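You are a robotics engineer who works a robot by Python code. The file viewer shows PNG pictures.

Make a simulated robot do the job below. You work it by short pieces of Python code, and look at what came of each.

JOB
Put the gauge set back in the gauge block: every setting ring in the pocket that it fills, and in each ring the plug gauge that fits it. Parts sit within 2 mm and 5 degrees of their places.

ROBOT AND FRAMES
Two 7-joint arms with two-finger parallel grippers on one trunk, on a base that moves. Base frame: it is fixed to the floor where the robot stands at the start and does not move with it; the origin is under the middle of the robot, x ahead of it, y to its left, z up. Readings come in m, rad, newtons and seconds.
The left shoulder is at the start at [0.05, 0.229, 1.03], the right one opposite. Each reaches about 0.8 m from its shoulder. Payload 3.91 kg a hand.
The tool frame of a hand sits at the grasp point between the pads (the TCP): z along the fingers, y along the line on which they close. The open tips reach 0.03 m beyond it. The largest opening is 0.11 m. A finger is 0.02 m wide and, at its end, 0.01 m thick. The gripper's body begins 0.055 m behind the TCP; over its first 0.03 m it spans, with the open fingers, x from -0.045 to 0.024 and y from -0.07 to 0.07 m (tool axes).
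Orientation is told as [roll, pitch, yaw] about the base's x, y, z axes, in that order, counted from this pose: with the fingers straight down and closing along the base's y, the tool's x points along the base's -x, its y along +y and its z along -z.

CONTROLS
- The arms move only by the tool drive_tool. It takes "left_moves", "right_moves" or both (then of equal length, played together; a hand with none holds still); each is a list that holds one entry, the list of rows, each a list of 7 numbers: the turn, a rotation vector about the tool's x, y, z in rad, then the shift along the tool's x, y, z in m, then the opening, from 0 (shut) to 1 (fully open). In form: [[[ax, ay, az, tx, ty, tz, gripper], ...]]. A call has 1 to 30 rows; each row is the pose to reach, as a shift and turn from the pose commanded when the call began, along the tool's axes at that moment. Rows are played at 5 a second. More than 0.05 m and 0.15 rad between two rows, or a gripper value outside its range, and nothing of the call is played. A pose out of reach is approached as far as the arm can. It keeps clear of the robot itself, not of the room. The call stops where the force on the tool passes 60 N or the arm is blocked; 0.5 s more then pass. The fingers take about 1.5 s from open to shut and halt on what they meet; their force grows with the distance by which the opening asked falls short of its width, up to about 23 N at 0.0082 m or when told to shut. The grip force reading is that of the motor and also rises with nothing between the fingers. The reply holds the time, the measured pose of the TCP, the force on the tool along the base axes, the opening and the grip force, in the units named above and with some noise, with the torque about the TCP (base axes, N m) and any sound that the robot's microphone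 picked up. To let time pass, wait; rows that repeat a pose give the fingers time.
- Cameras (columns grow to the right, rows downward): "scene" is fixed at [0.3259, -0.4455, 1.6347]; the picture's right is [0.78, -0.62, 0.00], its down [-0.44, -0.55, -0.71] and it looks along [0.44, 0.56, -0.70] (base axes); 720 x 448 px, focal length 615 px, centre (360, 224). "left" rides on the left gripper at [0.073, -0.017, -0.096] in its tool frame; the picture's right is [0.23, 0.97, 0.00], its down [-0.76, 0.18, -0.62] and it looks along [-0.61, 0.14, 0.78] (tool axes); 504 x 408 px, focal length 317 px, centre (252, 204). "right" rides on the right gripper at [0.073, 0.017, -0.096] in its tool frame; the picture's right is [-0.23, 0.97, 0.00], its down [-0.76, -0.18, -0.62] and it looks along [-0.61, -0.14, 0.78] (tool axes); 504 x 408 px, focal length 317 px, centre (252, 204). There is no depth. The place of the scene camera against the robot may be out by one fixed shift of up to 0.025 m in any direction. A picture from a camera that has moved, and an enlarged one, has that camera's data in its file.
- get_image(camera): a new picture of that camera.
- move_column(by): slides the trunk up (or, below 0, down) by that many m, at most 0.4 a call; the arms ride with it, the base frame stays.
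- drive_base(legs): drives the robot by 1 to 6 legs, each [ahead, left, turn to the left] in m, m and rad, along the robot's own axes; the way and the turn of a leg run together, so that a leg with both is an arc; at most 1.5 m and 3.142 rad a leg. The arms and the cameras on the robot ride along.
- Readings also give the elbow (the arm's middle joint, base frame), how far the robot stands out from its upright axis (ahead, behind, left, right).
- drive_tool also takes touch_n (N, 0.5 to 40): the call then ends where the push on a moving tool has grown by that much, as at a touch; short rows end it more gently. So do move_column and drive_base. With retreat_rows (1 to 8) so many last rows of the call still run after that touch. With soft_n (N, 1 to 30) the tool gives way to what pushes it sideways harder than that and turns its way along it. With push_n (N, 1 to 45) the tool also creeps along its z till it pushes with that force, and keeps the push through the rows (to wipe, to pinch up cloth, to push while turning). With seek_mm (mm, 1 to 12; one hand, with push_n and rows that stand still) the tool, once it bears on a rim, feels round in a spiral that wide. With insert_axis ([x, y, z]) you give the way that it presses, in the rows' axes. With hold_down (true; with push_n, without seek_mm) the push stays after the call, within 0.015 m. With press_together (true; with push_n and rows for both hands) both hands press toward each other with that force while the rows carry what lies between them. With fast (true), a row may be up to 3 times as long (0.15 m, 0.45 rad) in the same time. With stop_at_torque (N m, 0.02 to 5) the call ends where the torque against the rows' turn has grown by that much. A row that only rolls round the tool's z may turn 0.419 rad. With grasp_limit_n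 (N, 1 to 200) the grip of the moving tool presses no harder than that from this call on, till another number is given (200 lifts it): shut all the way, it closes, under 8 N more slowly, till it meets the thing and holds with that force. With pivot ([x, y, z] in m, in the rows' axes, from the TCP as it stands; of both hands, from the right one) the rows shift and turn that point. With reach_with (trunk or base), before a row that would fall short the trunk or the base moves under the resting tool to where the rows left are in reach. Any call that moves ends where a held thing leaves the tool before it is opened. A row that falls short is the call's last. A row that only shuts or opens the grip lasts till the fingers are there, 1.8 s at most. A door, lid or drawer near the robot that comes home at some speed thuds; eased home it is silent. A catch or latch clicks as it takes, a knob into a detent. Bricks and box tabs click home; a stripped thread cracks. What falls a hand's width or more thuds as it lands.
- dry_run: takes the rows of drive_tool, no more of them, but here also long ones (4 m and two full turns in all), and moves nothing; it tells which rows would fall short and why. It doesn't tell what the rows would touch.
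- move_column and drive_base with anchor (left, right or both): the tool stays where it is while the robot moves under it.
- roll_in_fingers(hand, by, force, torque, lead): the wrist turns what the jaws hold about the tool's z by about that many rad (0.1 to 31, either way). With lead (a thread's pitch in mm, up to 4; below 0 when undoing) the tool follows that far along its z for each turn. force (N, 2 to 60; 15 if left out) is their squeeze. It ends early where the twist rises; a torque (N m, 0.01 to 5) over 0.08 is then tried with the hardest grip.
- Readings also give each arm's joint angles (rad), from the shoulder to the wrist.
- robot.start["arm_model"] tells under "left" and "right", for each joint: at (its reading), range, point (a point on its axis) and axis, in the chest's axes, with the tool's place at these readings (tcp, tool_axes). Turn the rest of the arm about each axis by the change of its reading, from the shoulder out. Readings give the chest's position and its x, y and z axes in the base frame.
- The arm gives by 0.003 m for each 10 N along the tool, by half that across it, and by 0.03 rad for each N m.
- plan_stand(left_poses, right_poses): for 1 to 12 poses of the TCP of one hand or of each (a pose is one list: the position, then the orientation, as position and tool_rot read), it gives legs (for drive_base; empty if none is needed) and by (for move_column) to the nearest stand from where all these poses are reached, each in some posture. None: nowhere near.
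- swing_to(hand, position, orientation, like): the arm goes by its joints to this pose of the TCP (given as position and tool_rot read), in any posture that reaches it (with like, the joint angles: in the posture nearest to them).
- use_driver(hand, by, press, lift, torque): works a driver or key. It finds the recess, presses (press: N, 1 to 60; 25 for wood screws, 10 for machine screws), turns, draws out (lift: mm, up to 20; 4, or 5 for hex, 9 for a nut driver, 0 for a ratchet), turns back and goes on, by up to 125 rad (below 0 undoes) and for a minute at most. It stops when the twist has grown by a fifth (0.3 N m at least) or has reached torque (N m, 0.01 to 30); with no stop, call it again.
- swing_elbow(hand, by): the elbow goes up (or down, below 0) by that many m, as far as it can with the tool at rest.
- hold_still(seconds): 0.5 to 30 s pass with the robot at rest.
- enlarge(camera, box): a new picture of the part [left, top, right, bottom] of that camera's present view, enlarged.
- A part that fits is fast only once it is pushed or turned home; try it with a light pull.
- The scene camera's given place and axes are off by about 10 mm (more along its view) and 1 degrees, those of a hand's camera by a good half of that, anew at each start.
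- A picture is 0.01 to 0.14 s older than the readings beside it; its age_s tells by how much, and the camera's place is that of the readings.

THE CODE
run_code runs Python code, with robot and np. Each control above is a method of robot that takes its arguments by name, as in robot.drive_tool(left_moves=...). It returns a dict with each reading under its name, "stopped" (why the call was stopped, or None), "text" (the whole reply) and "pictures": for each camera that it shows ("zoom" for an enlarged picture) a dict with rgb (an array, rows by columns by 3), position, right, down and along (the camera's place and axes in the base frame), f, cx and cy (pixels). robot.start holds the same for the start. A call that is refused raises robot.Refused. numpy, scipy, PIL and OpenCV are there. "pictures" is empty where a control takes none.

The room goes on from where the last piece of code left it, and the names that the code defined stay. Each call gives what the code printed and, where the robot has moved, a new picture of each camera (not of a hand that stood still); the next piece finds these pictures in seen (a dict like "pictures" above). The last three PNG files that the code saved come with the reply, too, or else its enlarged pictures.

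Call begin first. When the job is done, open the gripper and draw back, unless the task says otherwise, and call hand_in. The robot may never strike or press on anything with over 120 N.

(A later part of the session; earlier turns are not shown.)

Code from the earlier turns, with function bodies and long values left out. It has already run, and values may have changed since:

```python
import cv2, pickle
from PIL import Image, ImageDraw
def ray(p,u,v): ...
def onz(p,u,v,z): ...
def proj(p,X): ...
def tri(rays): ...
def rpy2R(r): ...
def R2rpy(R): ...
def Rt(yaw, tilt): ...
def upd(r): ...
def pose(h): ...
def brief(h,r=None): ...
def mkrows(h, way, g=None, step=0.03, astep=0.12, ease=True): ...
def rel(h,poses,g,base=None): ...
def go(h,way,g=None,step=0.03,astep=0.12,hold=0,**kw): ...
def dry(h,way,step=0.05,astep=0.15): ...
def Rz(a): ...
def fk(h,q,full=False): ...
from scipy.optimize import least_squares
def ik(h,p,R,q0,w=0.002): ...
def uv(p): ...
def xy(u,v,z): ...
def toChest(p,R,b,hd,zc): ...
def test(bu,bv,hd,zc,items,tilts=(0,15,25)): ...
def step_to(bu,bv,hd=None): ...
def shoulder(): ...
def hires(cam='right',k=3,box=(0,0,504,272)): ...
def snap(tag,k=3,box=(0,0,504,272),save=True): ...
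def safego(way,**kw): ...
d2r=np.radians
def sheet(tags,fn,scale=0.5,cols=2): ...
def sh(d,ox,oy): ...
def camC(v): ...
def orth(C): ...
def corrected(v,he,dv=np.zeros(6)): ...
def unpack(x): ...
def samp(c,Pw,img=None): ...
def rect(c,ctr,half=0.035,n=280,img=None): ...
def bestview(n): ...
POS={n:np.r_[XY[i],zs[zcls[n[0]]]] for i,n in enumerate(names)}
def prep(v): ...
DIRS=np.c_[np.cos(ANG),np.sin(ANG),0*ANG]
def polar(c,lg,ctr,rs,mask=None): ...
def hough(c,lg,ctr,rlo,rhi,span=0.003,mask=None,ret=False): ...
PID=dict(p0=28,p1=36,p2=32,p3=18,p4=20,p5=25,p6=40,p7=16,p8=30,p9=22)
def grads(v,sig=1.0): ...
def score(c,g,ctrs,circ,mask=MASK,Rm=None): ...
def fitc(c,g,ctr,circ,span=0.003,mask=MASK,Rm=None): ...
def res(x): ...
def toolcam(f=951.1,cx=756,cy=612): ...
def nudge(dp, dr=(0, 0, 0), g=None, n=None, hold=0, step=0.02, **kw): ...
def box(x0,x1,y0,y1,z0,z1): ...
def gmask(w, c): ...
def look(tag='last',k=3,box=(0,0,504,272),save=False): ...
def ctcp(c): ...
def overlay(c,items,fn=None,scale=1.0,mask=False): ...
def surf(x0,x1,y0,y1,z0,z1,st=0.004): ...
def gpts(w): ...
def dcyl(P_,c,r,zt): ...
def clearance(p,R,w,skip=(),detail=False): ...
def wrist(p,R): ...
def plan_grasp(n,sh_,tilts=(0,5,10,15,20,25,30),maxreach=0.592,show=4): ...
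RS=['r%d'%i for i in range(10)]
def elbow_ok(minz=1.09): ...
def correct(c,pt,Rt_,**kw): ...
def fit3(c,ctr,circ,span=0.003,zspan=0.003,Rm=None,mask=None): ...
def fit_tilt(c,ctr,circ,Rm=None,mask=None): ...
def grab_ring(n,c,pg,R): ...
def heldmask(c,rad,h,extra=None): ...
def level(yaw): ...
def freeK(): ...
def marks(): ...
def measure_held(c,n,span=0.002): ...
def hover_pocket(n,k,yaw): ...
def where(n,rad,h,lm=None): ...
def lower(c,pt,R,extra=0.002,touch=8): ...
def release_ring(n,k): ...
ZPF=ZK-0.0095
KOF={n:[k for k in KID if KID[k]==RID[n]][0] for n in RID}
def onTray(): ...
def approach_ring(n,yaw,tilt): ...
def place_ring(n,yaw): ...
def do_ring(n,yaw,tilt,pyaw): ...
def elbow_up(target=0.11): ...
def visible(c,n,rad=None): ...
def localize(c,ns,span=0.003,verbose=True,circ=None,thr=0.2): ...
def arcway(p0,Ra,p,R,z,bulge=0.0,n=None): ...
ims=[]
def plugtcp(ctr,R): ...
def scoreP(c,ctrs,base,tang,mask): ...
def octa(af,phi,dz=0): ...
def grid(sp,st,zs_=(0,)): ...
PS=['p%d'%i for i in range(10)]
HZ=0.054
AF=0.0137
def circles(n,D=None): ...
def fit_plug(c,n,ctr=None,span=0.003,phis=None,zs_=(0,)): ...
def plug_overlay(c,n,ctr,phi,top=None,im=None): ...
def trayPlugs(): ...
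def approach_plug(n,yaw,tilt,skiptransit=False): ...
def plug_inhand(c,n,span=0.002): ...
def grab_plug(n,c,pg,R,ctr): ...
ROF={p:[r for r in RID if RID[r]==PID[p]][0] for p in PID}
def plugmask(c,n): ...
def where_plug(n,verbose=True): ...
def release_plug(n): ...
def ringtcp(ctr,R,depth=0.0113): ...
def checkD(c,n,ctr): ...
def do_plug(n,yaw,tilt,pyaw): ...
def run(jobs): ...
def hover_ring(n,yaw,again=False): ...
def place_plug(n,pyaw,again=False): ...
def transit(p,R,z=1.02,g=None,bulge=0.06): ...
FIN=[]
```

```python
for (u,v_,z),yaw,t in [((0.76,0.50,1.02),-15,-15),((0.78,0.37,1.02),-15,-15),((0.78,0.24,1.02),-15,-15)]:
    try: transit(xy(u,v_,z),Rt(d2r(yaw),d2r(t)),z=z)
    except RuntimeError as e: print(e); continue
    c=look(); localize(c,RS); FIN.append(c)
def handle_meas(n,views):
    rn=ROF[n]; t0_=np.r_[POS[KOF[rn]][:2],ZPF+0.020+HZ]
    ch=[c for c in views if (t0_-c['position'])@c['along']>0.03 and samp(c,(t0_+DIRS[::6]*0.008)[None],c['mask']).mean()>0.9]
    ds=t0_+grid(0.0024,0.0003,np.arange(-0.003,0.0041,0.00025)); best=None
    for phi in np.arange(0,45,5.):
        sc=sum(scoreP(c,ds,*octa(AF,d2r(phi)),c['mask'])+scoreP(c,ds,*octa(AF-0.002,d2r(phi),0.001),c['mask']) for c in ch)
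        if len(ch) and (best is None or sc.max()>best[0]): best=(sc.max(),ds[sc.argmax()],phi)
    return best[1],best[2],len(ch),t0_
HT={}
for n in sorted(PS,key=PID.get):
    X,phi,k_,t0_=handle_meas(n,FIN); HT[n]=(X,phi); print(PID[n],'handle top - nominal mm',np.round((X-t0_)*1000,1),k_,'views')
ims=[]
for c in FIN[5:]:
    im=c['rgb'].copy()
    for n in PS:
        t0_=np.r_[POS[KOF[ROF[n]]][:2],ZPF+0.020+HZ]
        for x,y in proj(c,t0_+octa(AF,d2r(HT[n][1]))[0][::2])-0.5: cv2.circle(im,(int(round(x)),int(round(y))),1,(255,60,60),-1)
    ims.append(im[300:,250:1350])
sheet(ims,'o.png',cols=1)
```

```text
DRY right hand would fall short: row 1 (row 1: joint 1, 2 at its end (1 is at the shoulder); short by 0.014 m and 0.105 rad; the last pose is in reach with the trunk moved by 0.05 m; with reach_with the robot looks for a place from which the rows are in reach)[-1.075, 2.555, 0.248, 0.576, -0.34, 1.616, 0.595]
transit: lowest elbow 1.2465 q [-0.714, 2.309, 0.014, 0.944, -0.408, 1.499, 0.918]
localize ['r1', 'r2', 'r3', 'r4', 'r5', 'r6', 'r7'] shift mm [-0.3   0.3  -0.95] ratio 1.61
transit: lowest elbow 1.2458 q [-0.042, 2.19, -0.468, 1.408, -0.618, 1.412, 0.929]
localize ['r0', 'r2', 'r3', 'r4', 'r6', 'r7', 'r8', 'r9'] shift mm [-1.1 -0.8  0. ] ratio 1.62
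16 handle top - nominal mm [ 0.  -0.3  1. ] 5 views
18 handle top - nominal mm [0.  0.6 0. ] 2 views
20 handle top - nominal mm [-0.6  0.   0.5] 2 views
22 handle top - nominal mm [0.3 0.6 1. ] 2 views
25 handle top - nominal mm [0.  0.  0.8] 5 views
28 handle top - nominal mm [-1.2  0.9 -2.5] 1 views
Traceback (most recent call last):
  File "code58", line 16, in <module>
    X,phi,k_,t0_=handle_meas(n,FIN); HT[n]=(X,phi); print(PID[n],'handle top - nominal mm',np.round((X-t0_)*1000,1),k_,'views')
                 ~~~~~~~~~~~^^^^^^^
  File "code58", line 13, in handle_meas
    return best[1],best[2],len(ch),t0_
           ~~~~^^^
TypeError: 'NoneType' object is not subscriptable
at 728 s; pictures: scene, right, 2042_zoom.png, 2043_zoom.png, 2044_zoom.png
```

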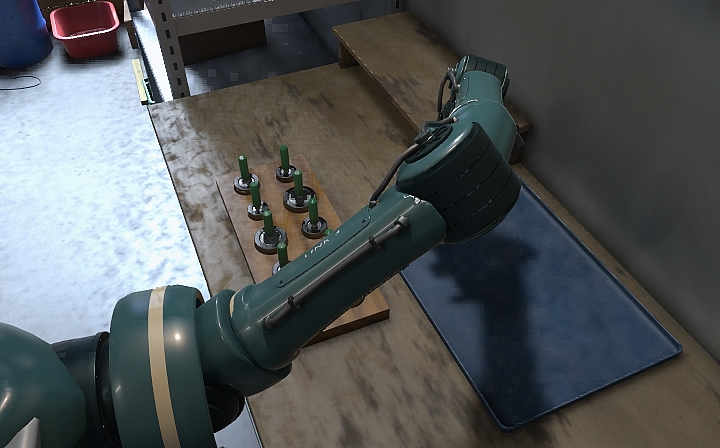

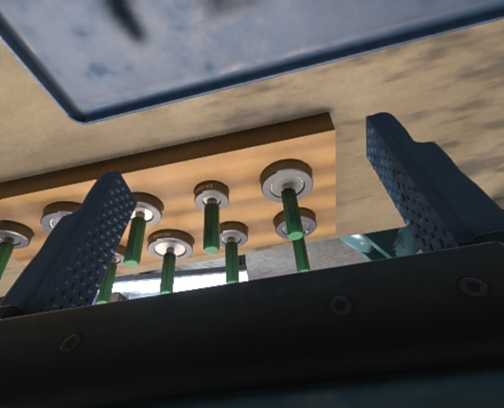

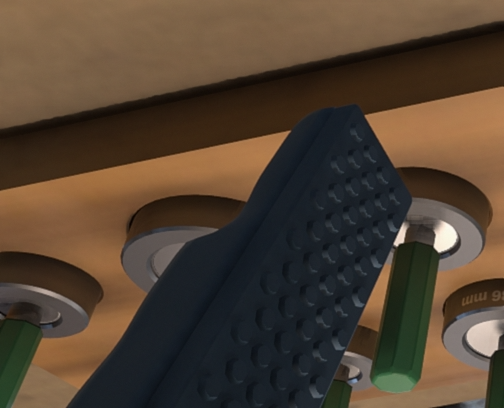

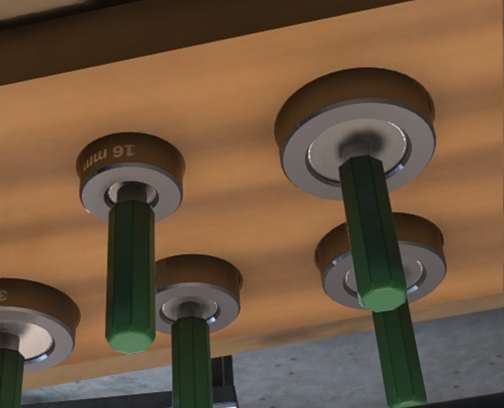

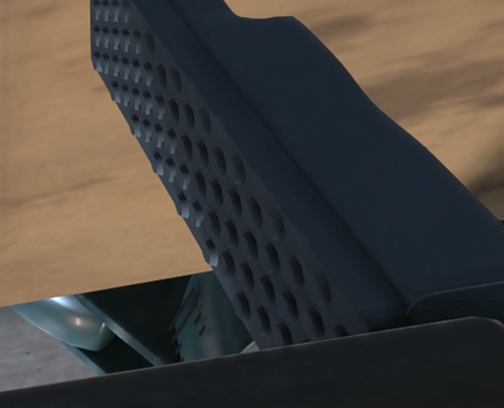

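```python
transit(xy(0.80,0.15,1.08),Rt(d2r(-10),d2r(10)),z=1.08)
transit(xy(0.86,0.02,1.10),Rt(d2r(-15),d2r(15)),z=1.10)
upd(robot.hold_still(seconds=2)); brief('right')
sc_=hires('scene',4,(200,130,380,354)); 
sc_['g']=grads(sc_); sc_['mask']=np.ones(sc_['rgb'].shape[:2],np.uint8)
# fit the scene camera to the ten ring tops, then compare the handle tops
seats={n:np.r_[POS[KOF[n]][:2],ZPF+0.022] for n in RS}
im=sc_['rgb']; Image.fromarray(cv2.resize(im,None,fx=1.5,fy=1.5,interpolation=cv2.INTER_CUBIC)).save('s.png')
lab=im.astype(int); green=((lab[...,1]-lab[...,0]>12)&(lab[...,1]-lab[...,2]>8)).astype(np.uint8)
green=cv2.morphologyEx(green,cv2.MORPH_OPEN,np.ones((3,3),np.uint8))
nn,L_,st_,cen=cv2.connectedComponentsWithStats(green)
blobs=[i for i in range(1,nn) if st_[i,4]>800]; print(len(blobs))
tops=[]
for i in blobs:
    ys,xs=np.nonzero(L_==i); y0=ys.min(); sel=(ys>=y0+12)&(ys<y0+24); tops.append((xs[sel].mean()+0.5,y0))
tops=np.array(tops); order=[]
X3=np.array([seats[ROF[n]]+[0,0,0.053] for n in PS]); q=proj(sc_,X3)
q=q+(tops.mean(0)-q.mean(0)); idx=[np.linalg.norm(tops-x,axis=1).argmin() for x in q]
def f(x):
    cc=corrected(sc_,np.zeros(6),x); return np.r_[(proj(cc,X3)-tops[idx]).ravel(),x[:3]/0.02,x[3:]/0.03]
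o=least_squares(f,np.zeros(6),x_scale=0.01); e=o.fun[:20].reshape(-1,2)
pxmm=np.linalg.norm(proj(sc_,X3+[0,0,0.001])-proj(sc_,X3),axis=1)
for n,a,b in zip(PS,e,pxmm): print(PID[n],'height off the common level mm %.1f'%(a[1]/b),'sideways px %.1f'%a[0])
```

```text
transit: lowest elbow 1.3157 q [0.469, 2.402, -0.749, 1.759, -1.018, 1.267, 0.969]
transit: lowest elbow 1.2731 q [0.84, 2.452, -1.012, 1.641, -1.208, 1.37, 0.766]
right t 735.5 p [0.8345, -0.2053, 1.0992] rpy [-0.001, 0.266, 2.88] F [0.0, -0.3, 0.7] w 0.1099 gf 0.2 q [0.836, 2.45, -1.011, 1.637, -1.206, 1.374, 0.764] stop: None
10
28 height off the common level mm -0.1 sideways px -0.9
36 height off the common level mm 0.4 sideways px 0.4
32 height off the common level mm 0.6 sideways px -0.1
18 height off the common level mm -0.0 sideways px -0.2
20 height off the common level mm -0.0 sideways px 0.8
25 height off the common level mm 0.0 sideways px 0.0
40 height off the common level mm 0.0 sideways px 0.2
16 height off the common level mm -0.7 sideways px -0.6
30 height off the common level mm -0.6 sideways px -0.1
22 height off the common level mm 0.4 sideways px 0.5
at 735 s; pictures: scene, right, s.png
```

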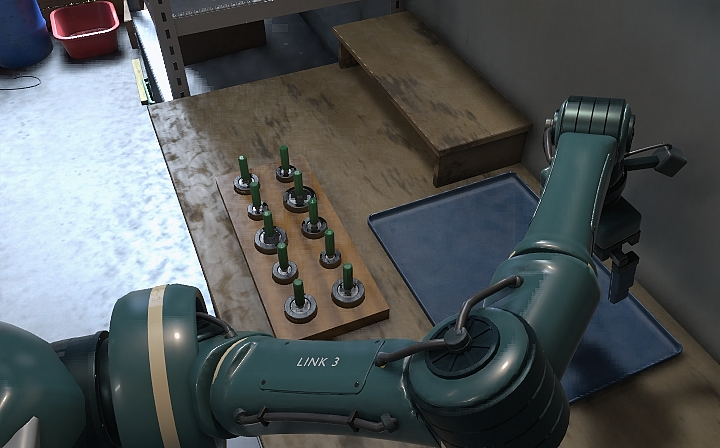

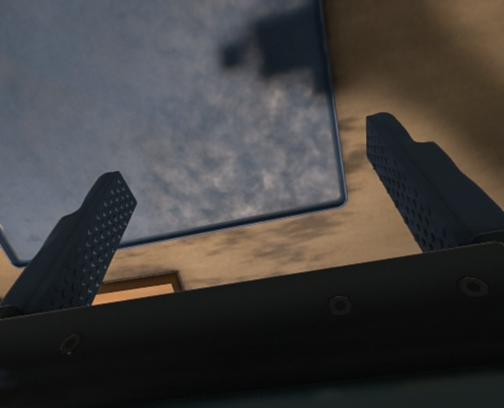

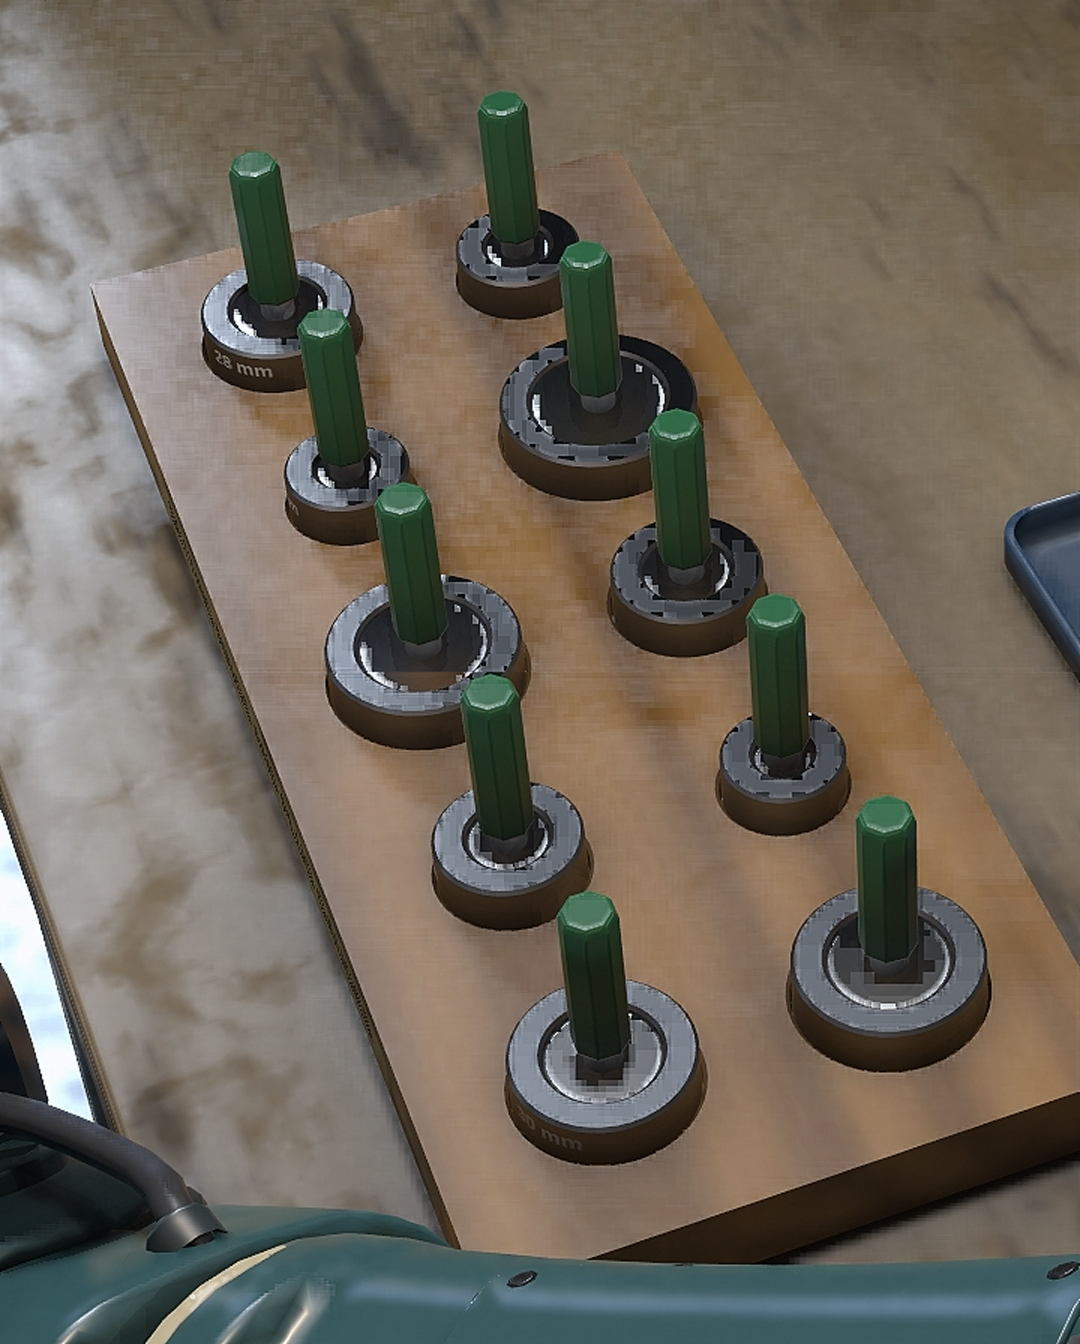

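Request:
hand_in()

```text
Handed in.
```

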